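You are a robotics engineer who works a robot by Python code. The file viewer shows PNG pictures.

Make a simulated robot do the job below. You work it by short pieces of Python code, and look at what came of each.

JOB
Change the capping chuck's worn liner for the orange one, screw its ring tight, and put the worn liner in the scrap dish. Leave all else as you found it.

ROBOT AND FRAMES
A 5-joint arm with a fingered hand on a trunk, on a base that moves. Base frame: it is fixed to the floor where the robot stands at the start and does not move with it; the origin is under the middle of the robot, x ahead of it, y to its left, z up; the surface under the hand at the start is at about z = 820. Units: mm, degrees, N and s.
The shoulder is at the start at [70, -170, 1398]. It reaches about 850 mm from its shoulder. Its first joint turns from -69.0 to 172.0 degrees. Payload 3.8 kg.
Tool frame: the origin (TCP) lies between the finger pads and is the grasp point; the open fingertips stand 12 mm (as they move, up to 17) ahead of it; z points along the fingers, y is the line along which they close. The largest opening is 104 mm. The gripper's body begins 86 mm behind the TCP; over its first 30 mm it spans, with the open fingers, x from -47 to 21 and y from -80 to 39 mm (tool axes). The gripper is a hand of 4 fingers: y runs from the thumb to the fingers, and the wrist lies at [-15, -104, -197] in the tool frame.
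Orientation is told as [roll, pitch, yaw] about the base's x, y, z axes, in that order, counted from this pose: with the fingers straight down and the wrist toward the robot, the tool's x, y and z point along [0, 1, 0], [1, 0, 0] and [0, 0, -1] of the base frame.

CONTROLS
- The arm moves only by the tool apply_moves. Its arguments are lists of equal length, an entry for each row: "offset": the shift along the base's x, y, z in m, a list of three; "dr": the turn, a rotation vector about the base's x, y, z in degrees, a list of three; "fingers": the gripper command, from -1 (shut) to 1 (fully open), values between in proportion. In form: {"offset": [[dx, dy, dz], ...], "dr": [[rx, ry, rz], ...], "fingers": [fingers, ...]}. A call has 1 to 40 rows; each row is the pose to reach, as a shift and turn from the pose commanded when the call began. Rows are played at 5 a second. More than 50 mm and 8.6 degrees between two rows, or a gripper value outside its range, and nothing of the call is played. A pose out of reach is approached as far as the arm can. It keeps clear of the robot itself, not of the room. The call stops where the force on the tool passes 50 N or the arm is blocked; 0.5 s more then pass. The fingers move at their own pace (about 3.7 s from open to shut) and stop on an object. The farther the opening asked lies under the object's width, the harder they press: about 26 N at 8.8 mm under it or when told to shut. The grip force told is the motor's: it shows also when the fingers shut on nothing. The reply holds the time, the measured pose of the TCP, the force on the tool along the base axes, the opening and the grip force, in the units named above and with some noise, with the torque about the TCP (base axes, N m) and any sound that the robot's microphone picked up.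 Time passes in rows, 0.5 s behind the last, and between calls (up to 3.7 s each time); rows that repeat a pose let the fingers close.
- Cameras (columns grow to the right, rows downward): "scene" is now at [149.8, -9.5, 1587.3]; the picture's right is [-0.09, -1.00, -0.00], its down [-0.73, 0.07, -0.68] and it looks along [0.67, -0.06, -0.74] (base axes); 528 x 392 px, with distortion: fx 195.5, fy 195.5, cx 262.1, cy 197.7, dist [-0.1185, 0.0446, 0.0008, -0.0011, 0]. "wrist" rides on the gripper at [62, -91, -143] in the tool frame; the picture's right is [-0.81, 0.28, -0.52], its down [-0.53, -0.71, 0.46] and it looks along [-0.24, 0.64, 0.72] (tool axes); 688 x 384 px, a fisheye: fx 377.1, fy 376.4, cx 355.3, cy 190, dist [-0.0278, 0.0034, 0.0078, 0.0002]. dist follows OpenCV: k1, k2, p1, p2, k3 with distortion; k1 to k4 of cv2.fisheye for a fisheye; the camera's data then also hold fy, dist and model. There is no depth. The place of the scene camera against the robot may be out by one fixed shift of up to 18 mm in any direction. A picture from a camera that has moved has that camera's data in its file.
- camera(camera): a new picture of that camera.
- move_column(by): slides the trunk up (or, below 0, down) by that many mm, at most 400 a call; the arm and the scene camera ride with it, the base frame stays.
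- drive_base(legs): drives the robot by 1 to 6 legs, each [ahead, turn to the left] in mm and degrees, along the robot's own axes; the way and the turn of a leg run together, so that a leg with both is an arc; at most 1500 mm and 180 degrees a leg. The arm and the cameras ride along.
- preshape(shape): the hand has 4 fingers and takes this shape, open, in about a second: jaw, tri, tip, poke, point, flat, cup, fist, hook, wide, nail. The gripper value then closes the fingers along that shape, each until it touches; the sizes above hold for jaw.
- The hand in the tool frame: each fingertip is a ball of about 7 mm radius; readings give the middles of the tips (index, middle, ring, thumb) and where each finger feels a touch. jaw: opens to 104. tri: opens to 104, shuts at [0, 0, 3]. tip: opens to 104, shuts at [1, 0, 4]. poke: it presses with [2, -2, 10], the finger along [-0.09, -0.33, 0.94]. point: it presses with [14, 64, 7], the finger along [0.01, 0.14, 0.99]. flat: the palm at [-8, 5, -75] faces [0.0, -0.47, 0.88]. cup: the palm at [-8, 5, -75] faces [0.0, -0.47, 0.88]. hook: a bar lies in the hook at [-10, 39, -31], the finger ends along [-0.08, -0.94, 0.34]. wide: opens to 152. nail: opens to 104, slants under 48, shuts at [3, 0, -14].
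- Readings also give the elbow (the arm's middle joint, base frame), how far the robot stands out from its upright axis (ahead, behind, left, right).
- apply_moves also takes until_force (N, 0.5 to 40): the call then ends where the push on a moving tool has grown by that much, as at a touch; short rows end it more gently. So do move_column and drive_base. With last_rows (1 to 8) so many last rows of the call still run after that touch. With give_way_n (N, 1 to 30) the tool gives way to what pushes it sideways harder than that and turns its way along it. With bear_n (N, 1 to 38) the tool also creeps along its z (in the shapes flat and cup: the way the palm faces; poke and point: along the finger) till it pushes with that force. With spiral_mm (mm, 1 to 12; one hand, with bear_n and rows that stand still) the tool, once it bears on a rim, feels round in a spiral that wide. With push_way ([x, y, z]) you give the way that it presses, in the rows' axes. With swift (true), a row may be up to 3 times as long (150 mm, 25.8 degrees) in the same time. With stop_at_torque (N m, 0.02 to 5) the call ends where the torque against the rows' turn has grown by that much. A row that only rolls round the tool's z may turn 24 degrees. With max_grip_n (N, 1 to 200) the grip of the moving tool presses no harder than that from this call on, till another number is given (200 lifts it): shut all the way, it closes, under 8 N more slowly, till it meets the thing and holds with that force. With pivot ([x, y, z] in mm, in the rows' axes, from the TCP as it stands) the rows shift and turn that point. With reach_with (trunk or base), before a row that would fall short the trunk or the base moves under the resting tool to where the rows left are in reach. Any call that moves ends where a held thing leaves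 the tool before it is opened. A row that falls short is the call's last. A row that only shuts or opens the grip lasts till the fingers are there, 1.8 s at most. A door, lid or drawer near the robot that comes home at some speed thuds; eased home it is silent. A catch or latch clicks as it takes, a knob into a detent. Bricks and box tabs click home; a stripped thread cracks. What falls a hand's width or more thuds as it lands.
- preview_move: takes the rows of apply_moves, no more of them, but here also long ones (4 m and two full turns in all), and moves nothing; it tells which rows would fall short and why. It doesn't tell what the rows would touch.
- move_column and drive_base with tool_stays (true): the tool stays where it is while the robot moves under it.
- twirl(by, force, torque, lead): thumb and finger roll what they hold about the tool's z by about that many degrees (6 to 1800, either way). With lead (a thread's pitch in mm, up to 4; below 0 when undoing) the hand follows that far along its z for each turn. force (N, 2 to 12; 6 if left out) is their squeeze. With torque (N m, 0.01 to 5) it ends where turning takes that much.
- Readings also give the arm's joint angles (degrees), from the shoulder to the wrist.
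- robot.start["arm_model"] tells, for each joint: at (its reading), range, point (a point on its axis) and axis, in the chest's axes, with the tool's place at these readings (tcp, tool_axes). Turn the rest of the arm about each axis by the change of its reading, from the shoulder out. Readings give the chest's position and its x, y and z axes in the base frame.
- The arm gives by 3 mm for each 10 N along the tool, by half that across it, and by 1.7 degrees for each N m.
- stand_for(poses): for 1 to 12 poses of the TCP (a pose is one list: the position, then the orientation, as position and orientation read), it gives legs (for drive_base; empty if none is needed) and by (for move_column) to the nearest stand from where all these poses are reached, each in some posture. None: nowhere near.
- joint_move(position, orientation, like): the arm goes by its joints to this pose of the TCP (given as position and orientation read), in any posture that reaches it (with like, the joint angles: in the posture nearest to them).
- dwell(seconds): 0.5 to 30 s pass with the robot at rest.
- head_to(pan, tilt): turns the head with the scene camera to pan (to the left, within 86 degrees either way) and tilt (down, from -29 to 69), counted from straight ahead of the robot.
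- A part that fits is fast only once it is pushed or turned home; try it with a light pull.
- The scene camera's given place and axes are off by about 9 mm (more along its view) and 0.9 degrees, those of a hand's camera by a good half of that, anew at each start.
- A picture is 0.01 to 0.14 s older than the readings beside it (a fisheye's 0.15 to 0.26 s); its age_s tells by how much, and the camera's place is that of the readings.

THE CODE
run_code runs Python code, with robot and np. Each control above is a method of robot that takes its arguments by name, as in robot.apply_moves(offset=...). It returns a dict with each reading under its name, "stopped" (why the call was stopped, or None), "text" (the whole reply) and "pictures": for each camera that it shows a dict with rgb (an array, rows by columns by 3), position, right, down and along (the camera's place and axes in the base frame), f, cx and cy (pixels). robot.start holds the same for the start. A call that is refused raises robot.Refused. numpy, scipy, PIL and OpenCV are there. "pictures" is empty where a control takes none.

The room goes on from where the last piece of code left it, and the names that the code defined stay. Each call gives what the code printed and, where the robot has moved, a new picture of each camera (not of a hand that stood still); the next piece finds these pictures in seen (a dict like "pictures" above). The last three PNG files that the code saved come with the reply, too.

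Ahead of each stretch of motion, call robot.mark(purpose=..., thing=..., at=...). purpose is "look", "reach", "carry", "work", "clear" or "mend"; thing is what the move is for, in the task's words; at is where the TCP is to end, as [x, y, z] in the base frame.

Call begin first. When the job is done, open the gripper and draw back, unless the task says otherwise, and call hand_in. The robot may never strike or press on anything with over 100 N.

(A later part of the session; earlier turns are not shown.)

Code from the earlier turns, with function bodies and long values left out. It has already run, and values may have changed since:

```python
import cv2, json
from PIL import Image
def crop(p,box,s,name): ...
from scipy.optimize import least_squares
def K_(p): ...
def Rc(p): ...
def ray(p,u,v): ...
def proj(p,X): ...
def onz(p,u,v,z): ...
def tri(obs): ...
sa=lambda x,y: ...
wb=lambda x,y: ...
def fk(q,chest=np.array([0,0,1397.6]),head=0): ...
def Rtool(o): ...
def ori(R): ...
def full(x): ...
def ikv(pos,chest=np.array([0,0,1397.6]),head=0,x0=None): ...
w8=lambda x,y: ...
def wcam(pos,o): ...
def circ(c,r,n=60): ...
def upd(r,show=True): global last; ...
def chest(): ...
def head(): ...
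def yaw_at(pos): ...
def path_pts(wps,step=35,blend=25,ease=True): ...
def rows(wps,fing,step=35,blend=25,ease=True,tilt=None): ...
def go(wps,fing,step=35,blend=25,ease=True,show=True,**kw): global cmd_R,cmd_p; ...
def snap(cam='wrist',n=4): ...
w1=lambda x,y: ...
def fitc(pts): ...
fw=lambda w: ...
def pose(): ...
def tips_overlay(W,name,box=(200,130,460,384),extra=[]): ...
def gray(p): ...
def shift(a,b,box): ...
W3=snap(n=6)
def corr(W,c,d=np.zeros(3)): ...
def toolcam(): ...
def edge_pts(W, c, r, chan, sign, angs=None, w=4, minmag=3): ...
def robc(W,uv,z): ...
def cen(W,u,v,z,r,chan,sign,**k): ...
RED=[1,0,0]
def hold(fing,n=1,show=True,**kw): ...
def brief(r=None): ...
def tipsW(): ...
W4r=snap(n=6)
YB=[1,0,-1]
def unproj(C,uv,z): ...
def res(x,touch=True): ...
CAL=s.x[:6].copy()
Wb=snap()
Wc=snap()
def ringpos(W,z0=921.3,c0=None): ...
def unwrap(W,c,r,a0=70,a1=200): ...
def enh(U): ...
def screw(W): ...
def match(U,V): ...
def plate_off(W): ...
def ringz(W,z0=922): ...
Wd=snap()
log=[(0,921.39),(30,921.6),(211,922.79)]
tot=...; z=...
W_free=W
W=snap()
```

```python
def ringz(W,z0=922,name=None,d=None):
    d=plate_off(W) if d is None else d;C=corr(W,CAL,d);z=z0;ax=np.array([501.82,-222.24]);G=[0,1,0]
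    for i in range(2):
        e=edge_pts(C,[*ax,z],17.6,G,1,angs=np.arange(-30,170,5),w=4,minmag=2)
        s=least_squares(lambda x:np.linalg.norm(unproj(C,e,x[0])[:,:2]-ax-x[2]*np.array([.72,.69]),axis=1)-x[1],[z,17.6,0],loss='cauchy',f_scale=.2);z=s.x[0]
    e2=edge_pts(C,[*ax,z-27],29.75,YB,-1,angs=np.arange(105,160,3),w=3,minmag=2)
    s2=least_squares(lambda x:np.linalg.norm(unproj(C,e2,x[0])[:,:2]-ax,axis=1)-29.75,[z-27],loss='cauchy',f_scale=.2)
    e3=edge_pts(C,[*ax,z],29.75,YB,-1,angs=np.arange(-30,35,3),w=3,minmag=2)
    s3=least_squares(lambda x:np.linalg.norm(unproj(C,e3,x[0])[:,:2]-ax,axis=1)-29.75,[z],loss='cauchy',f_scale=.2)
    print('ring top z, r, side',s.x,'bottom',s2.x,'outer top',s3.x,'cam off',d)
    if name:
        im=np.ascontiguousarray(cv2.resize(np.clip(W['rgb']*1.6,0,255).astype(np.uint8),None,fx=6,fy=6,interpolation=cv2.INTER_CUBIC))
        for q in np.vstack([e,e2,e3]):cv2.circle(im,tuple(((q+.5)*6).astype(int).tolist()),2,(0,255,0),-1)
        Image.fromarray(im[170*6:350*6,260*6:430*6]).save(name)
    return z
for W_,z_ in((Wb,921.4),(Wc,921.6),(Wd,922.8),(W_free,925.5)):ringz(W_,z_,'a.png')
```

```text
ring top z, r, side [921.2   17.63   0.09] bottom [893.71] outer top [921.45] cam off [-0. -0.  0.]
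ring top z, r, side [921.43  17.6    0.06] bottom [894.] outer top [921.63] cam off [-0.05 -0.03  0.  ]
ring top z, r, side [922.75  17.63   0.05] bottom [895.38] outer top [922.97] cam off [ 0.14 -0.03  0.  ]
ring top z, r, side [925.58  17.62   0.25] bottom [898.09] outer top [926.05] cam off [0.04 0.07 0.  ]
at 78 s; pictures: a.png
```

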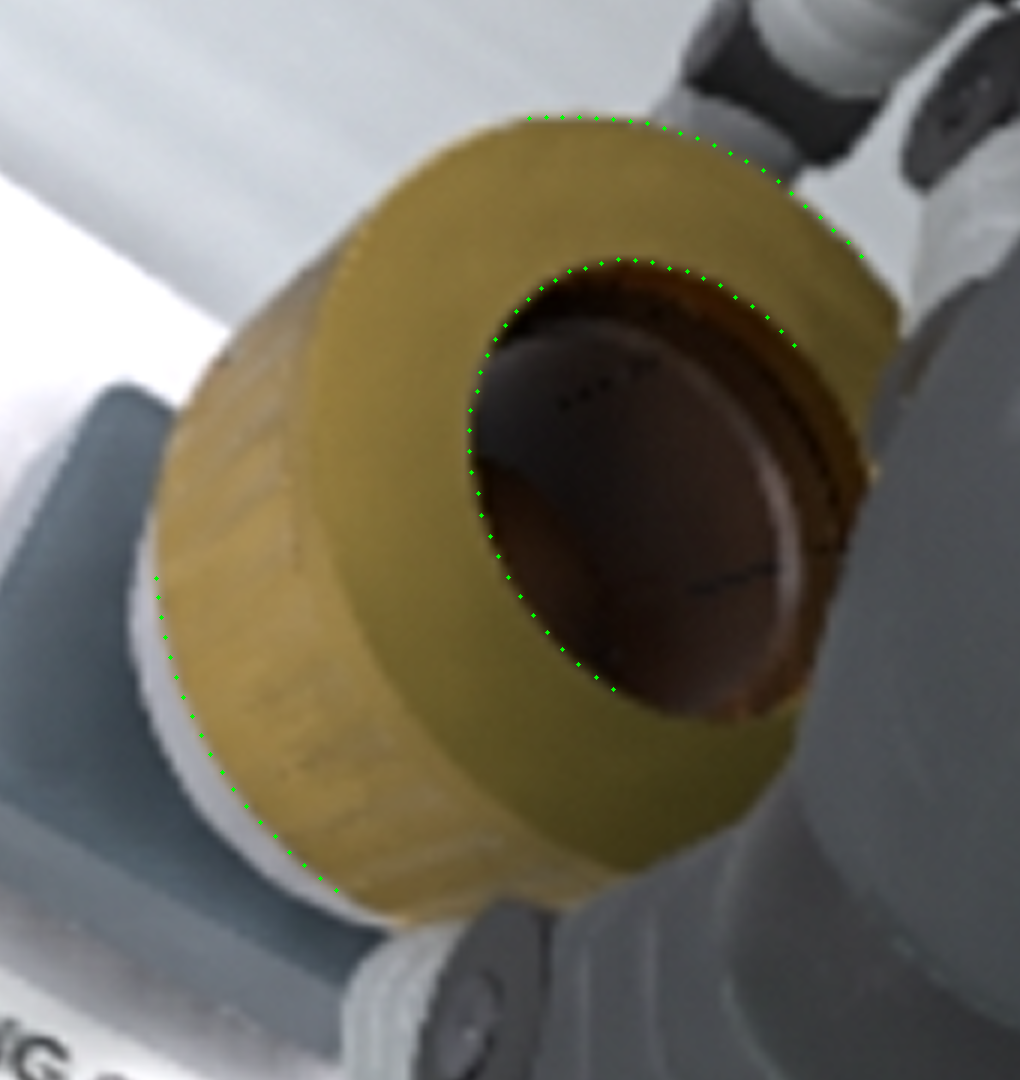

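```python
robot.mark(purpose='work',thing="chuck's ring",at=[502,-222,918])
z=925.58
for i in range(3):
    r=upd(robot.twirl(by=-125,force=8),False);tot+=-r['fingers rolled']
    W=snap();zn=ringz(W,z+.8,'a.png');log.append((tot,zn));print(tot,r['strokes'],r['stopped'],r['position'],r.get('mean force'),r['text'].split('\n')[-1])
    d=zn-z;z=zn
    if d<.6 or r['stopped']:break
```

```text
ring top z, r, side [925.39  17.57   0.61] bottom [898.33] outer top [926.05] cam off [ 0.85 -0.46  0.  ]
721.0 5 None [500.6, -221.6, 918.8] None strokes: 5
at 89 s; pictures: scene, wrist, a.png
```

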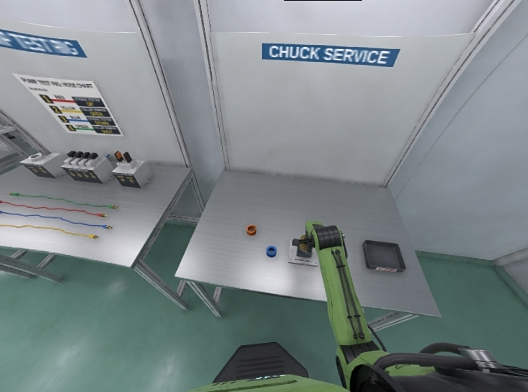

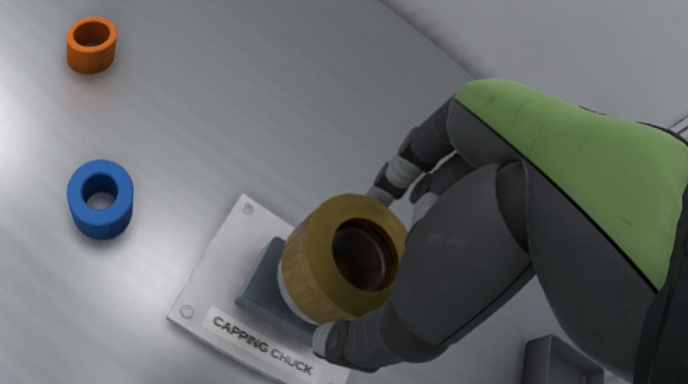

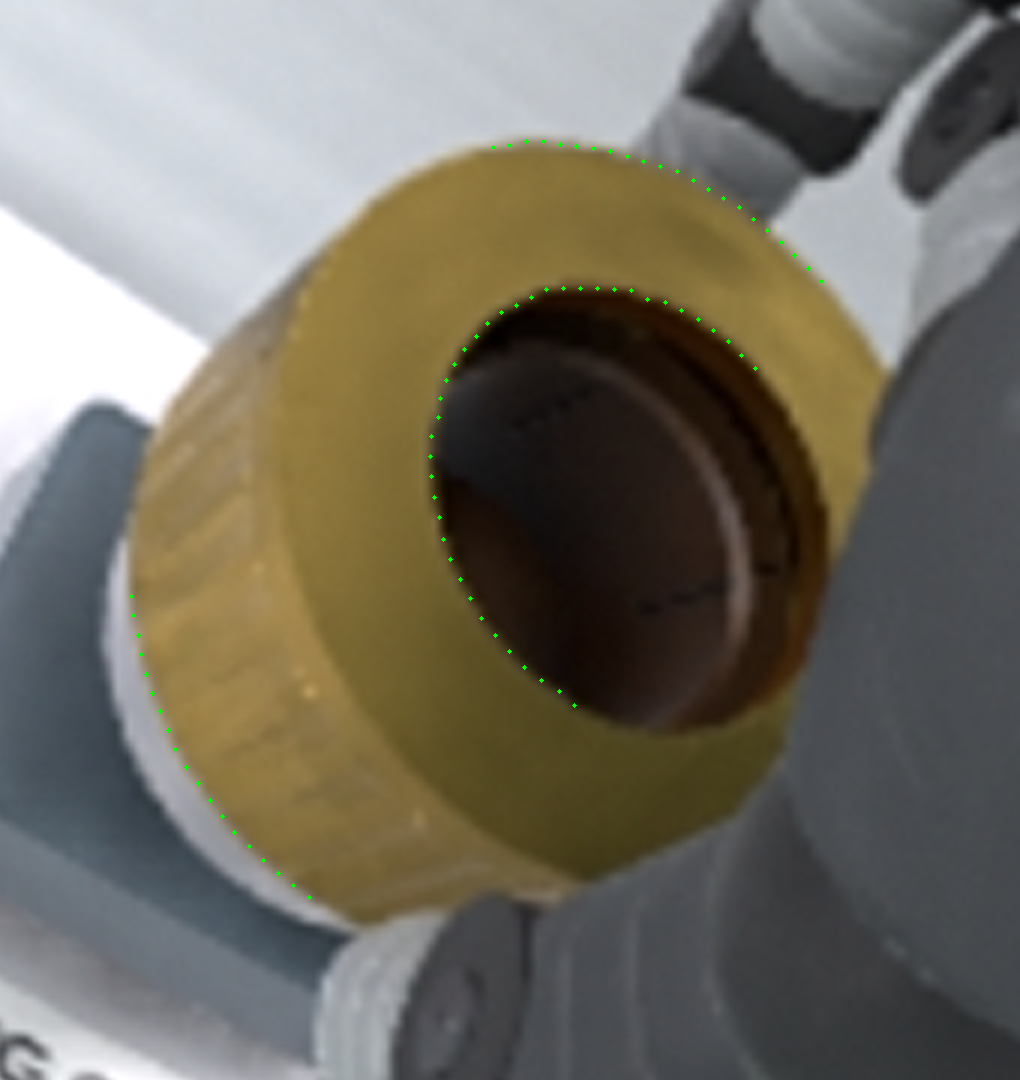

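```python
cmd_p=np.array([501.8,-221.7,918.6]);cmd_R=Rtool([0,0,yaw_at(cmd_p)])
hold(-1,1,show=False,max_grip_n=10);brief();print(tipsW())
Wg=snap()
robot.mark(purpose='carry',thing="chuck's ring",at=[495,-340,839])
go([(501.8,-221.7,934)],-1,step=4,ease=False,show=False,until_force=6);brief()
W=snap();crop(W,(250,170,430,370),5,'a.png')
```

```text
time_s: 90.2
position: [500.8, -221.4, 918.8]
orientation: [0.0, 0.0, -12.1]
wrist_force: [0.8, -0.7, 0.7]
mean force: [0.18, -0.1, -0.14]
moment: [0.02, -0.04, 0.01]
gripper_width: 52.5
finger_force: 10.0
fingertips: [[-0.8, 32.7, 3.9], [-9.8, -2.5, -52.1], [-25.0, -7.3, -59.6], [-0.2, -34.4, 3.5]]
touch: [[-0.7, 29.2, 4.3], -, -, [-0.7, -29.0, 3.1]]
joint angles: [2.8, 8.6, 0.0, 103.8, 0.0, -70.5, 14.5]
chest position: [1.7, -0.8, 1399.4]
(array([ 532.61, -229.04,  914.9 ]), array([ 467.12, -214.38,  915.3 ]), array([ 499.86, -221.71,  915.1 ]))
aim [ 501.8 -221.7  934. ] [  0.     0.   -12.39] stopped stopped in row 3: the force on the tool changed by as much as was asked; the commanded pose now lies on the row's line, as far along as the tool got
time_s: 91.2
position: [501.3, -221.8, 918.8]
orientation: [0.0, 0.0, -12.0]
wrist_force: [-1.0, 0.1, -1.5]
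moment: [0.03, -0.01, 0.11]
gripper_width: 51.8
finger_force: 10.4
fingertips: [[-0.8, 32.7, 3.9], [-8.5, -3.8, -59.4], [-25.2, -4.9, -65.8], [-0.2, -34.4, 3.5]]
touch: [[-0.1, 29.8, 4.2], -, -, [0.2, -29.2, 2.9]]
joint angles: [2.7, 8.7, 0.0, 104.0, 0.0, -70.7, 14.5]
chest position: [1.2, 0.6, 1397.6]
stopped in row 3: the force on the tool changed by as much as was asked; the commanded pose now lies on the row's line, as far along as the tool got
at 91 s; pictures: scene, wrist, a.png
```

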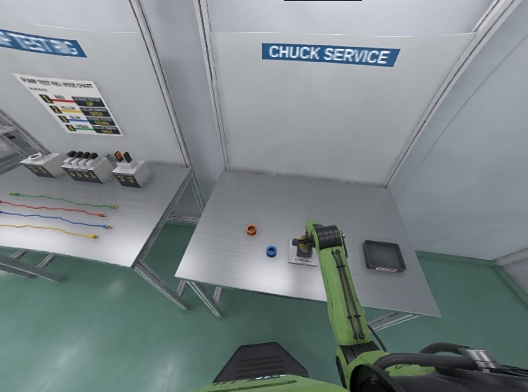

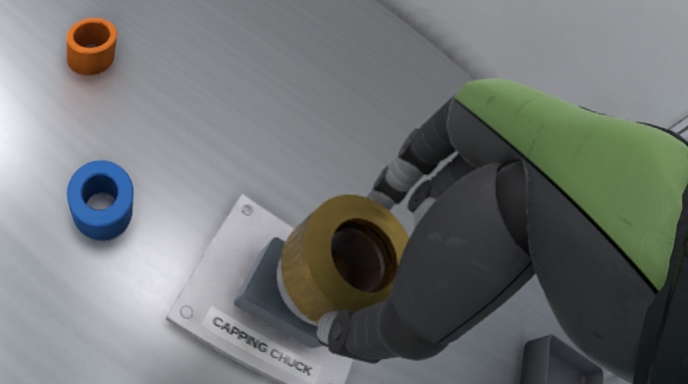

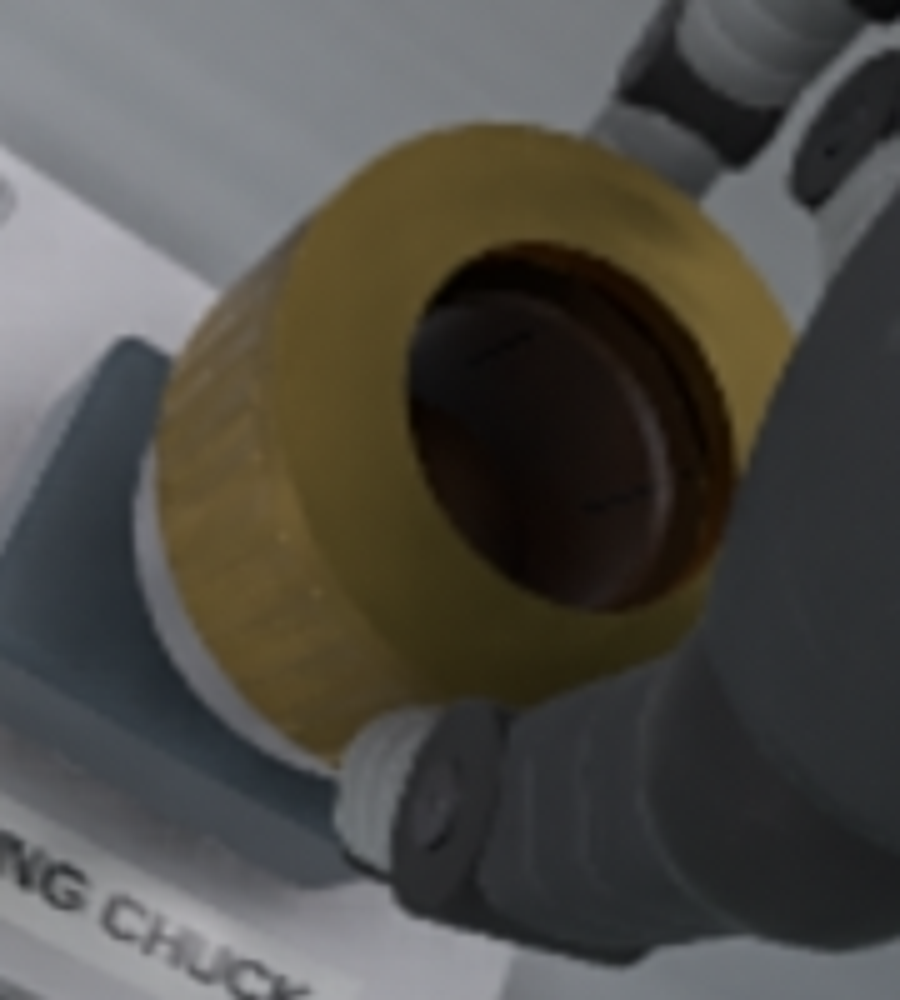

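```python
Wp2=W
def meas(W,z0,name=None):
    C=corr(W,CAL,plate_off(W));ax=np.array([501.82,-222.24]);G=[0,1,0];o=[];es=[]
    def zfit(e,r,z):
        es.append(e)
        s=least_squares(lambda x:np.r_[np.linalg.norm(unproj(C,e,x[0])[:,:2]-ax-x[1]*np.array([.72,.69]),axis=1)-r,x[1]*.1],[z,0],loss='cauchy',f_scale=.2);return s.x
    a=zfit(edge_pts(C,[*ax,z0],17.6,G,1,angs=np.arange(-30,170,5),w=4,minmag=2),17.6,z0)
    b=zfit(edge_pts(C,[*ax,a[0]-27.4],29.75,YB,-1,angs=np.arange(105,165,2),w=2.5,minmag=2),29.75,z0-27)
    f=zfit(edge_pts(C,[*ax,891],29.75,[1,0,0],-1,angs=np.arange(105,165,2),w=3,minmag=2),29.75,891)
    l=zfit(edge_pts(C,[*ax,918],15.3,[1,1,1],-1,angs=np.arange(-70,20,3),w=3,minmag=2),15.3,918)
    print('top',a,'bottom',b,'flange',f,'liner',l,'| top-flange %.2f bottom-flange %.2f top-liner %.2f'%(a[0]-f[0],b[0]-f[0],a[0]-l[0]))
    if name:
        im=np.ascontiguousarray(cv2.resize(np.clip(W['rgb']*1.8,0,255).astype(np.uint8),None,fx=6,fy=6,interpolation=cv2.INTER_CUBIC))
        for q in np.vstack(es):cv2.circle(im,tuple(((q+.5)*6).astype(int).tolist()),2,(0,255,0),-1)
        Image.fromarray(im[170*6:350*6,260*6:430*6]).save(name)
    return a[0],a[0]-f[0],b[0]-f[0]
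for W_,z_,n_ in((Wb,921.4,None),(Wc,921.6,None),(Wd,922.8,None),(W_free,925.5,'a.png'),(Wg,926,'b.png'),(Wp2,926,None)):meas(W_,z_,n_)
```

```text
top [921.18   0.13] bottom [893.72   0.06] flange [891.59   0.41] liner [919.07   0.5 ] | top-flange 29.59 bottom-flange 2.13 top-liner 2.11
top [921.44   0.05] bottom [893.99  -0.  ] flange [891.7    0.25] liner [918.97   0.54] | top-flange 29.73 bottom-flange 2.29 top-liner 2.47
top [922.72   0.09] bottom [895.38   0.04] flange [891.72   0.67] liner [918.76   0.63] | top-flange 31.00 bottom-flange 3.66 top-liner 3.96
top [925.57   0.27] bottom [898.14   0.29] flange [891.59   0.52] liner [918.66   0.76] | top-flange 33.98 bottom-flange 6.55 top-liner 6.91
Traceback (most recent call last):
  File "code24", line 18, in <module>
    for W_,z_,n_ in((Wb,921.4,None),(Wc,921.6,None),(Wd,922.8,None),(W_free,925.5,'a.png'),(Wg,926,'b.png'),(Wp2,926,None)):meas(W_,z_,n_)
                                                                                                                            ~~~~^^^^^^^^^^
  File "code24", line 4, in meas
    C=corr(W,CAL,plate_off(W));ax=np.array([501.82,-222.24]);G=[0,1,0];o=[];es=[]
                 ~~~~~~~~~^^^
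  File "code18", line 11, in plate_off
    cc,M=cv2.findTransformECC(A,B,M,cv2.MOTION_TRANSLATION,(3,100,1e-5),m);return np.r_[-M[:,2]*.5,0]
         ~~~~~~~~~~~~~~~~~~~~^^^^^^^^^^^^^^^^^^^^^^^^^^^^^^^^^^^^^^^^^^^^^
cv2.error: OpenCV(4.12.0) /io/opencv/modules/video/src/ecc.cpp:589: error: (-7:Iterations do not converge) The algorithm stopped before its convergence. The correlation is going to be minimized. Images may be uncorrelated or non-overlapped in function 'findTransformECC'
at 91 s; pictures: a.png
```

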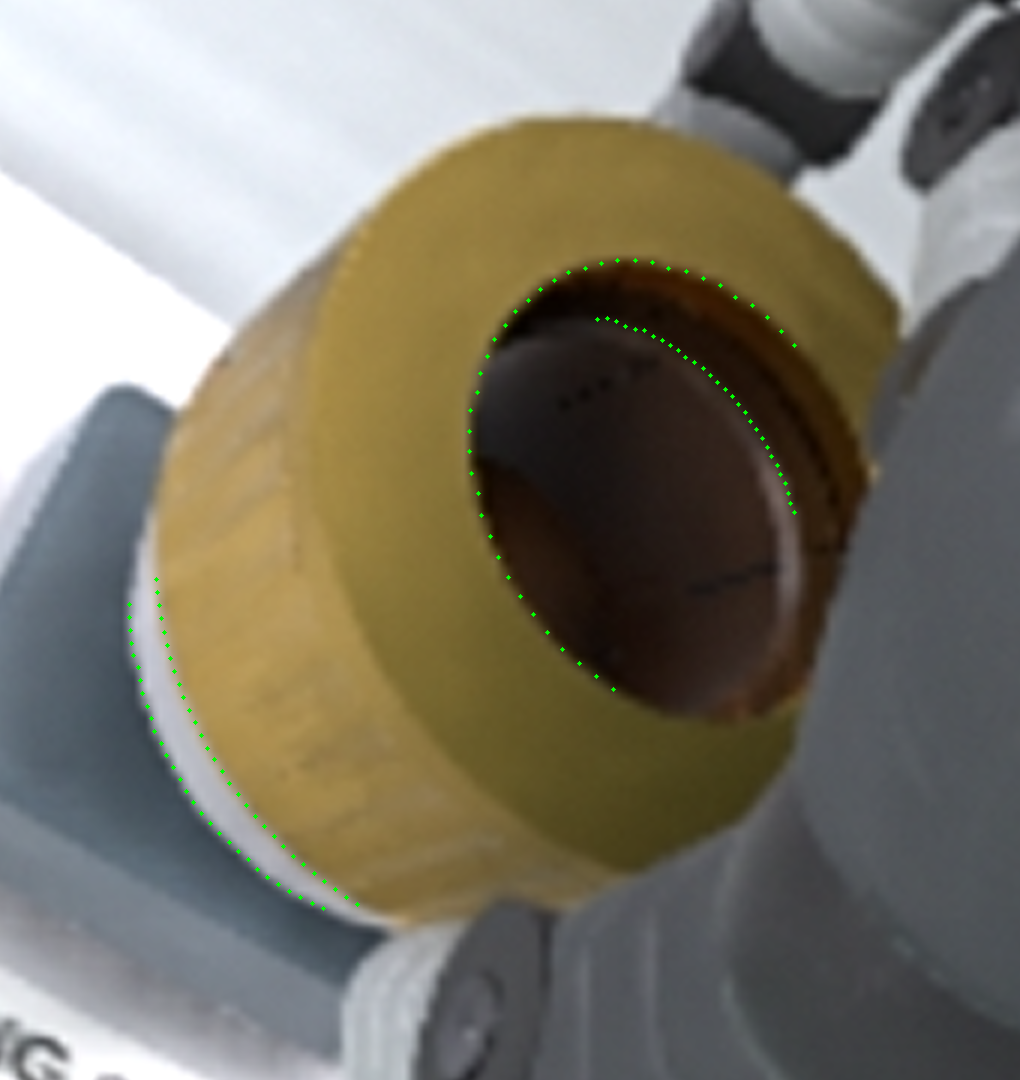

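```python
def plate_top(W):
    C=corr(W,CAL);gx,gy=np.meshgrid(np.arange(445,585,.25),np.arange(-225,-135,.25))
    uv=proj(C,np.c_[gx.ravel(),gy.ravel(),np.full(gx.size,833.)]).reshape(*gx.shape,2).astype(np.float32)
    g=cv2.remap(W['rgb'].astype(np.float32).mean(2),uv[...,0],uv[...,1],cv2.INTER_CUBIC)+1;g=cv2.GaussianBlur(g,(0,0),2)
    return g/cv2.GaussianBlur(g,(0,0),8)
PT=plate_top(Wb)
def plate_off(W,v=False):
    B=plate_top(W);o=[]
    for x,y in((556,-180),(473,-160)):
        i,j=int((y+225)*4),int((x-445)*4);T=PT[i-44:i+44,j-44:j+44];m=cv2.matchTemplate(B[i-72:i+72,j-72:j+72],T,cv2.TM_CCOEFF_NORMED)
        m2=cv2.resize(m,None,fx=5,fy=5,interpolation=cv2.INTER_CUBIC);_,mx,_,l=cv2.minMaxLoc(m2);o.append([-((l[0]-2)/5-28)/4,-((l[1]-2)/5-28)/4,mx])
    o=np.array(o)
    if v:print(o.ravel())
    return np.r_[o[:,:2].mean(0),0]
for W_,z_,n_ in((Wb,921.4,None),(W_free,925.5,None),(Wg,926,'b.png'),(Wp2,926,None)):plate_off(W_,True);print(W_['position'],W_['along']*100);meas(W_,z_,n_)
```

```text
[-0.   -0.    1.    0.05  0.1   1.  ]
[ 425.  -142.8 1055.8] [ 58.08 -37.07 -72.47]
top [921.16   0.19] bottom [893.68   0.14] flange [891.55   0.46] liner [919.05   0.56] | top-flange 29.61 bottom-flange 2.12 top-liner 2.12
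[ 0.05 -0.15  0.97  0.05 -0.1   0.99]
[ 425.1 -142.9 1056. ] [ 57.99 -37.11 -72.53]
top [925.77   0.1 ] bottom [898.44   0.16] flange [891.92   0.37] liner [918.83   0.59] | top-flange 33.85 bottom-flange 6.52 top-liner 6.94
[ 1.1  -0.95  0.95  0.45 -0.85  0.98]
[ 424.5 -141.8 1061.3] [ 57.89 -37.27 -72.53]
top [925.91   0.26] bottom [899.01   0.38] flange [891.64   0.74] liner [918.06   0.7 ] | top-flange 34.27 bottom-flange 7.37 top-liner 7.85
[ 0.45 -0.05  0.95 -0.1   0.1   0.98]
[ 425.  -142.5 1062.8] [ 57.86 -37.38 -72.49]
top [926.27   0.35] bottom [899.31   0.52] flange [891.99   0.88] liner [918.44   0.77] | top-flange 34.27 bottom-flange 7.32 top-liner 7.83
at 91 s; pictures: b.png
```

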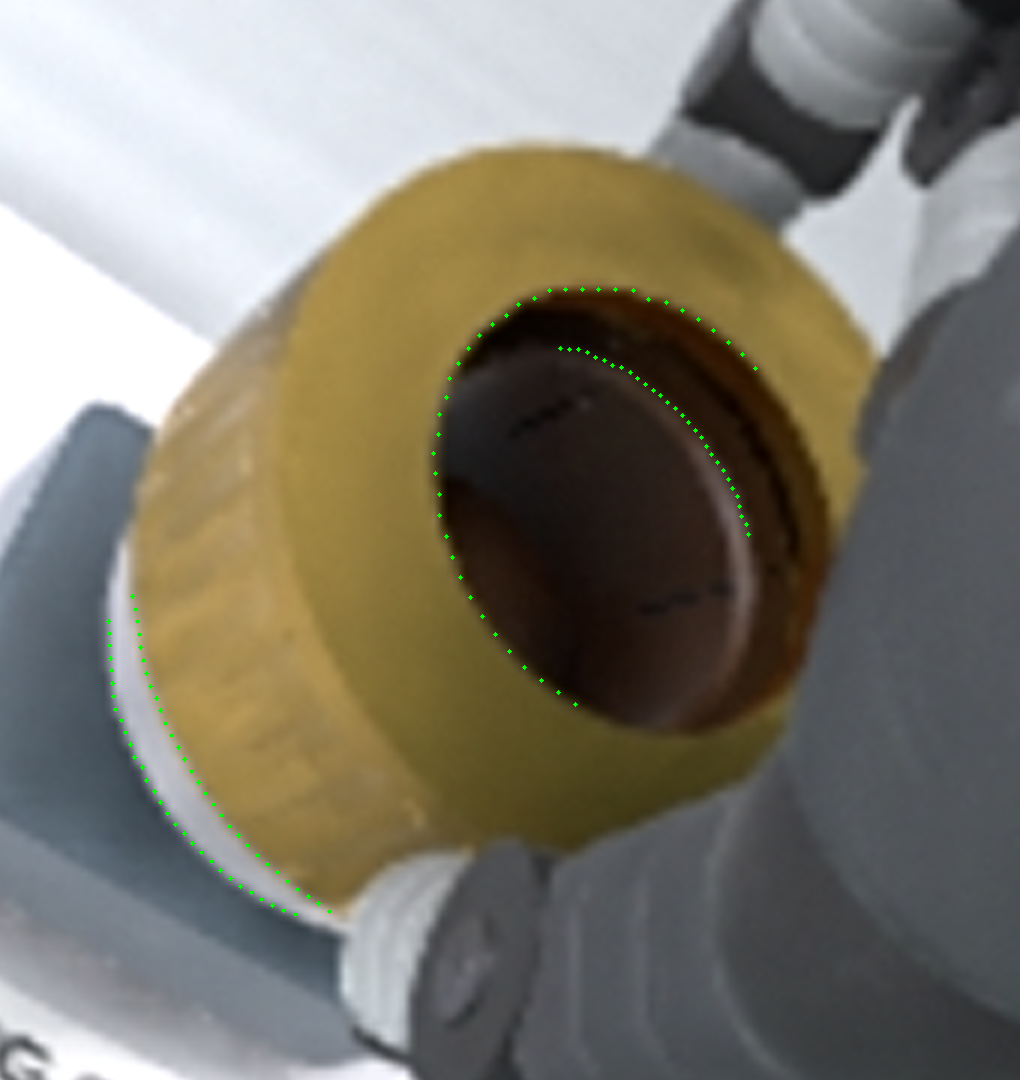

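```python
robot.mark(purpose='work',thing="chuck's ring",at=[502,-222,918])
z=926.3;g=7.35;Wl=[]
for i in range(4):
    r=upd(robot.twirl(by=-125,force=8),False);tot+=-r['fingers rolled']
    W=snap();Wl.append(W);z,_,gn=meas(W,z+.8,'a.png');log.append((tot,z));print(tot,r['strokes'],r['stopped'],r['position'],r.get('mean force'),r['text'].split('\n')[-1])
    d=gn-g;g=gn
    if d<.55 or r['stopped']:break
```

```text
top [926.92  -0.08] bottom [900.13   0.11] flange [891.95   0.85] liner [918.21   0.68] | top-flange 34.97 bottom-flange 8.19 top-liner 8.71
847.0 5 None [500.8, -222.2, 920.9] None strokes: 5
top [927.17  -0.35] bottom [900.16  -0.25] flange [891.89   0.19] liner [918.51   0.63] | top-flange 35.28 bottom-flange 8.27 top-liner 8.66
973.0 5 None [501.8, -221.3, 919.5] [0.02, -0.01, 0.06] strokes: 5
at 115 s; pictures: scene, wrist, a.png
```

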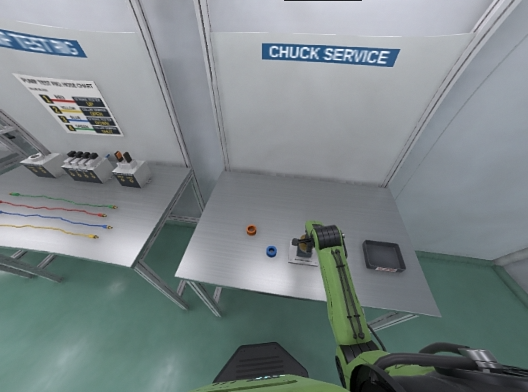

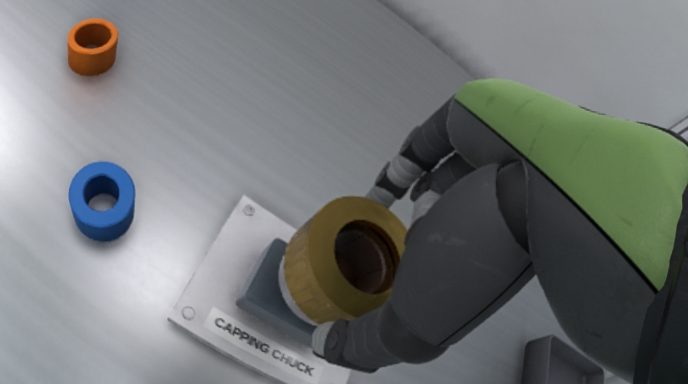

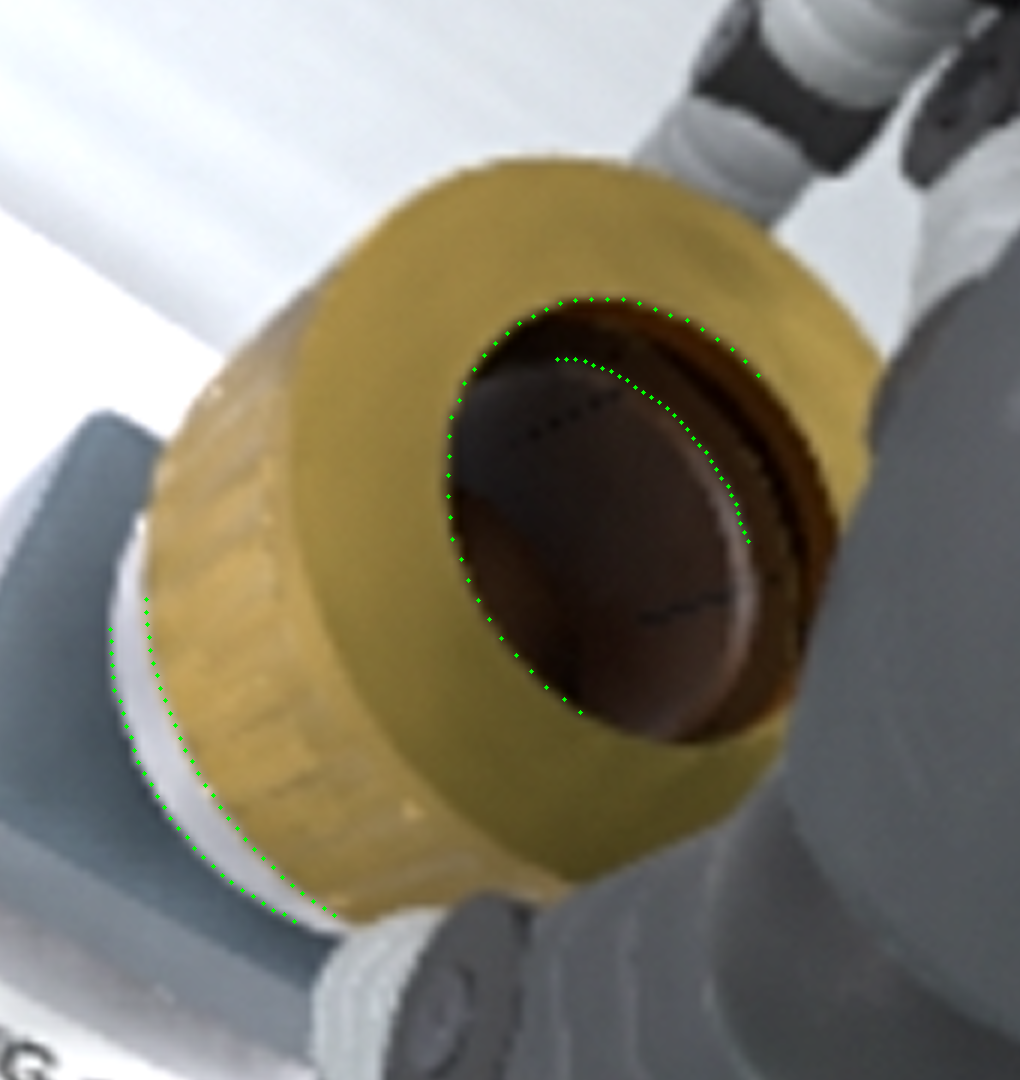

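```python
W_free=W
cmd_p=np.array([501.8,-221.7,919.6]);cmd_R=Rtool([0,0,yaw_at(cmd_p)])
hold(-1,1,show=False,max_grip_n=10);brief();print(tipsW())
Wg=snap();ring_pick=pose()
robot.mark(purpose='carry',thing="chuck's ring",at=[495,-340,840])
go([(501.8,-221.7,936)],-1,step=4,ease=False,show=False,until_force=6);brief()
W=snap();crop(W,(230,170,430,384),5,'a.png')
```

```text
time_s: 116.5
position: [501.9, -221.1, 919.2]
orientation: [0.1, 0.1, -12.0]
wrist_force: [-0.6, 0.1, 0.7]
mean force: [0.09, 0.03, 0.07]
moment: [0.01, 0.01, -0.01]
gripper_width: 52.0
finger_force: 10.3
fingertips: [[-0.4, 32.9, 4.2], [-9.2, -3.0, -52.8], [-25.2, -6.7, -60.4], [0.7, -33.3, 3.3]]
touch: [[0.0, 29.3, 4.0], -, -, [-0.9, -29.0, 2.7]]
joint angles: [2.8, 8.5, 0.0, 103.9, 0.0, -70.8, 14.4]
chest position: [0.3, -0.2, 1399.0]
(array([ 533.99, -228.32,  914.94]), array([ 469.47, -213.49,  915.96]), array([ 501.73, -220.9 ,  915.45]))
aim [ 501.8 -221.7  936. ] [  0.     0.   -12.55] stopped None
time_s: 117.9
position: [501.2, -221.5, 937.6]
orientation: [0.2, 0.0, -12.6]
wrist_force: [0.5, -0.4, -1.3]
moment: [0.0, 0.02, 0.04]
gripper_width: 52.3
finger_force: 9.5
fingertips: [[-0.4, 32.9, 4.2], [-9.2, -1.6, -58.8], [-25.5, -4.0, -65.7], [0.7, -33.3, 3.3]]
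touch: [[0.0, 29.6, 4.6], -, -, [-0.1, -28.9, 3.2]]
joint angles: [3.6, 8.8, 0.0, 106.7, 0.0, -74.3, 14.9]
chest position: [0.3, -0.3, 1399.0]
at 118 s; pictures: scene, wrist, a.png
```

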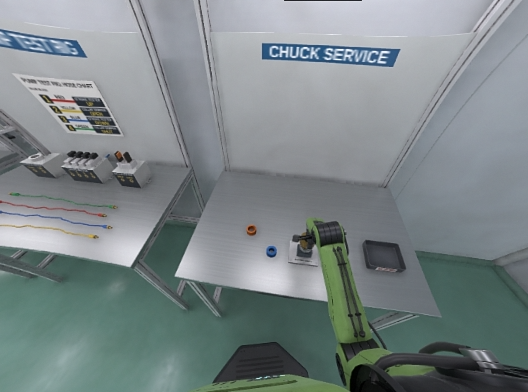

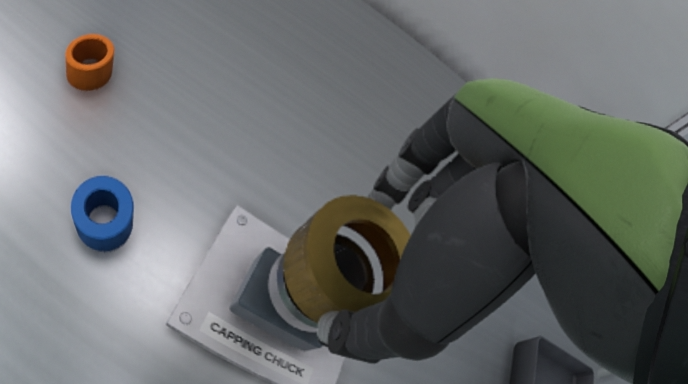

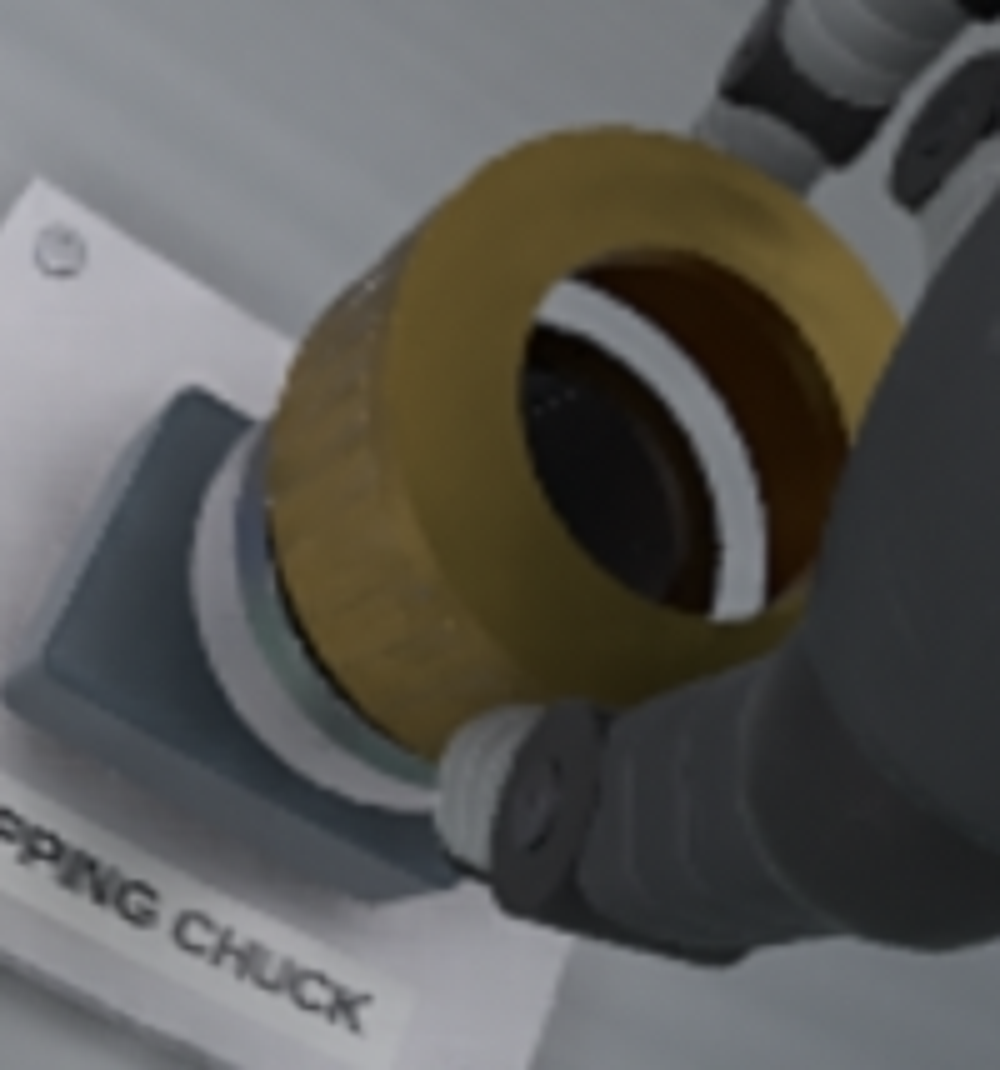

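```python
W_held=W
cmd_p=np.array([501.6,-221.6,937.3])
robot.mark(purpose='carry',thing="chuck's ring",at=[495,-345,839])
wp=[(501.6,-221.6,965),(495,-345,955),(495,-345,850)]
print(robot.preview_move(**rows(wp,-1,blend=40)[0])['text'])
go(wp,-1,step=32,blend=40,show=False);brief()
go([(495,-345,833)],-1,step=2.5,ease=False,show=False,until_force=2.5);brief()
W=snap();crop(W,(230,170,430,384),5,'a.png')
```

```text
every row is in reach
fingertips at the last pose, as now bent (base frame): [[523.0, -362.0, 845.0], [488.0, -352.0, 908.0], [478.0, -365.0, 915.0], [466.0, -328.0, 846.0]]
aim [ 495. -345.  850.] [  0.     0.   -30.43] stopped None
time_s: 120.7
position: [495.4, -344.8, 849.0]
orientation: [0.2, -0.1, -30.7]
wrist_force: [0.8, 0.1, -2.6]
moment: [0.02, 0.0, 0.01]
gripper_width: 52.3
finger_force: 9.9
fingertips: [[-0.4, 32.9, 4.2], [-9.2, -1.6, -58.8], [-25.5, -4.0, -65.7], [0.7, -33.3, 3.3]]
touch: [[0.3, 28.8, 4.1], -, -, [-0.1, -28.4, 2.5]]
joint angles: [2.7, 20.3, 0.0, 85.7, 0.0, -56.9, 35.6]
chest position: [0.5, -0.5, 1399.0]
aim [ 495. -345.  833.] [  0.     0.   -29.31] stopped stopped in row 6: the force on the tool changed by as much as was asked; the commanded pose now lies on the row's line, as far along as the tool got
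time_s: 122.4
position: [494.7, -344.7, 840.5]
orientation: [0.3, 0.0, -30.2]
wrist_force: [0.6, -0.7, -1.1]
moment: [0.03, 0.0, 0.0]
gripper_width: 52.3
finger_force: 9.5
fingertips: [[-0.4, 32.9, 4.2], [-9.2, -1.6, -58.8], [-25.5, -4.0, -65.7], [-0.4, -34.4, 3.6]]
touch: [[0.2, 28.4, 3.9], -, -, [0.1, -29.0, 3.4]]
joint angles: [3.0, 19.9, 0.0, 83.6, 0.0, -55.0, 35.0]
chest position: [0.3, -0.4, 1398.9]
stopped in row 6: the force on the tool changed by as much as was asked; the commanded pose now lies on the row's line, as far along as the tool got
at 122 s; pictures: scene, wrist, a.png
```

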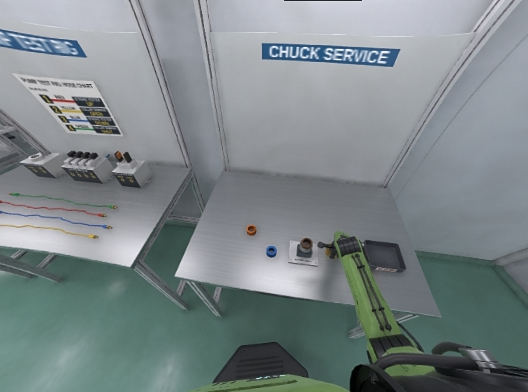

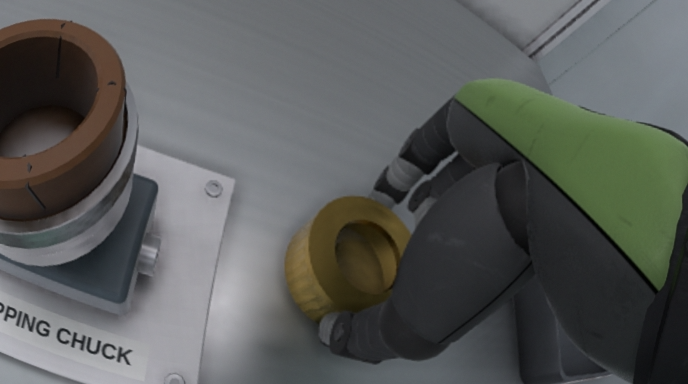

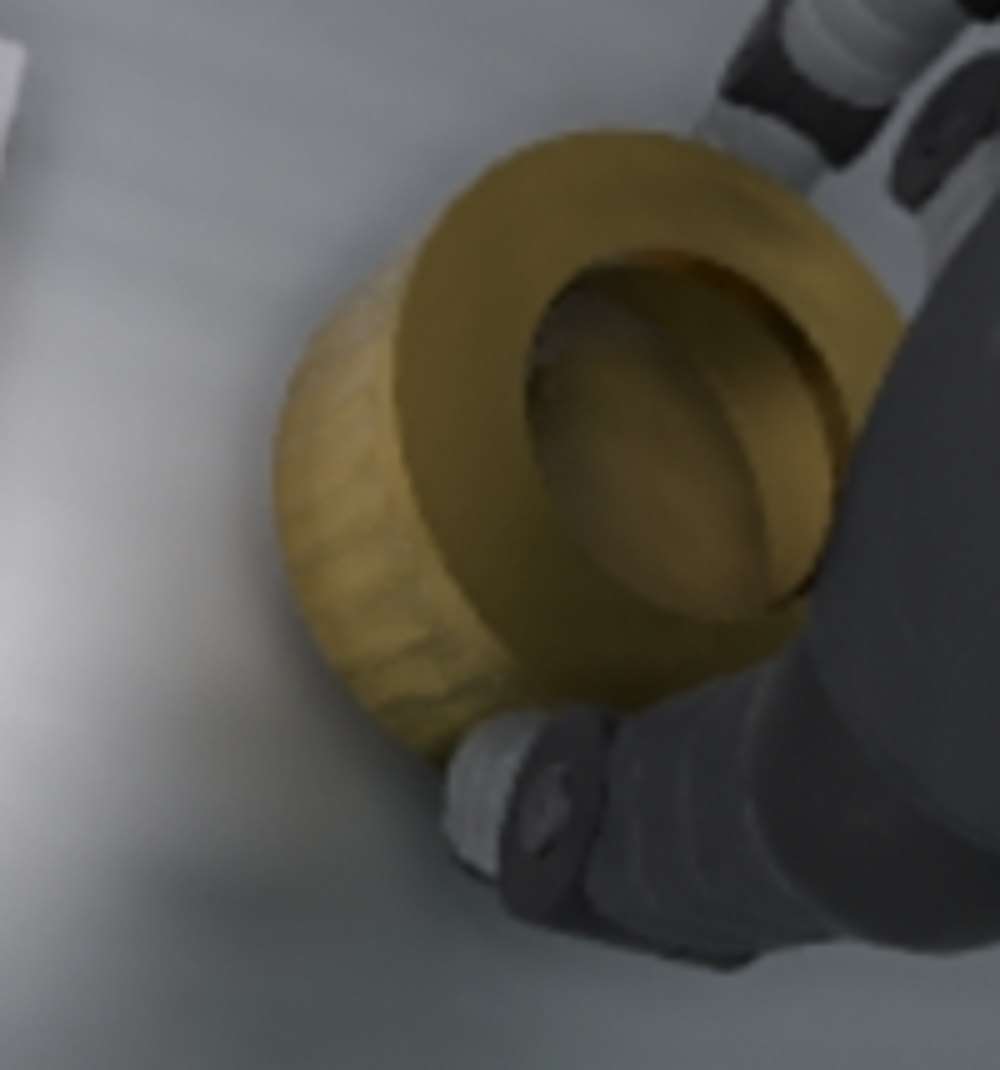

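```python
ring_park=pose();W5=snap(n=6);C=corr(W5,CAL);print(C['position'])
def overlay(C,circles,box,s,name,gain=1.3):
    im=np.ascontiguousarray(cv2.resize(np.clip(C['rgb']*gain,0,255).astype(np.uint8),None,fx=s,fy=s,interpolation=cv2.INTER_CUBIC))
    for c,r in circles: cv2.polylines(im,[((proj(C,circ(c,r))+.5)*s).astype(np.int32)],True,(0,255,0),1)
    Image.fromarray(im[box[1]*s:box[3]*s,box[0]*s:box[2]*s]).save(name)
overlay(C,[],(0,0,250,330),4,'a.png')
overlay(C,[((501.8,-222,918.5),21),((501.8,-222,904),25),((501.8,-222,891.6),29.7)],(0,0,250,330),4,'b.png')
# orange liner's size from the earlier view
C4=corr(W4r,CAL)
for nm,Wx in(('W3',W3),('Wheld',W_free)):
    Cx=corr(Wx,CAL)
    print(nm,robc(Cx,edge_pts(Cx,[634.8,-10.3,846.5],15.3,RED,1),846.5),robc(Cx,edge_pts(Cx,[634.8,-10.3,846.5],21,YB,-1,angs=np.arange(-40,110,5)),846.5),robc(Cx,edge_pts(Cx,[634.8,-10.3,821],21,YB,-1,angs=np.arange(140,290,5)),821))
overlay(Cx,[((634.8,-10.3,846.5),21),((634.8,-10.3,821),21)],(50,0,140,100),10,'c.png',1)
```

```text
[ 452.28 -249.39  976.08]
W3 (array([634.29, -10.07,  15.52]), np.float64(0.10722390380782798), 36) (array([634.87,  -9.84,  21.1 ]), np.float64(0.03671175355080081), 30) (array([635.3 ,  -9.52,  21.38]), np.float64(0.05863775853253017), 30)
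Wheld (array([635.31, -10.38,  15.52]), np.float64(0.07938941989535309), 36) (array([635.86, -10.12,  21.14]), np.float64(0.059944097520368445), 30) (array([636.58,  -9.72,  21.66]), np.float64(0.07131233284920668), 30)
at 122 s; pictures: a.png, b.png, c.png
```

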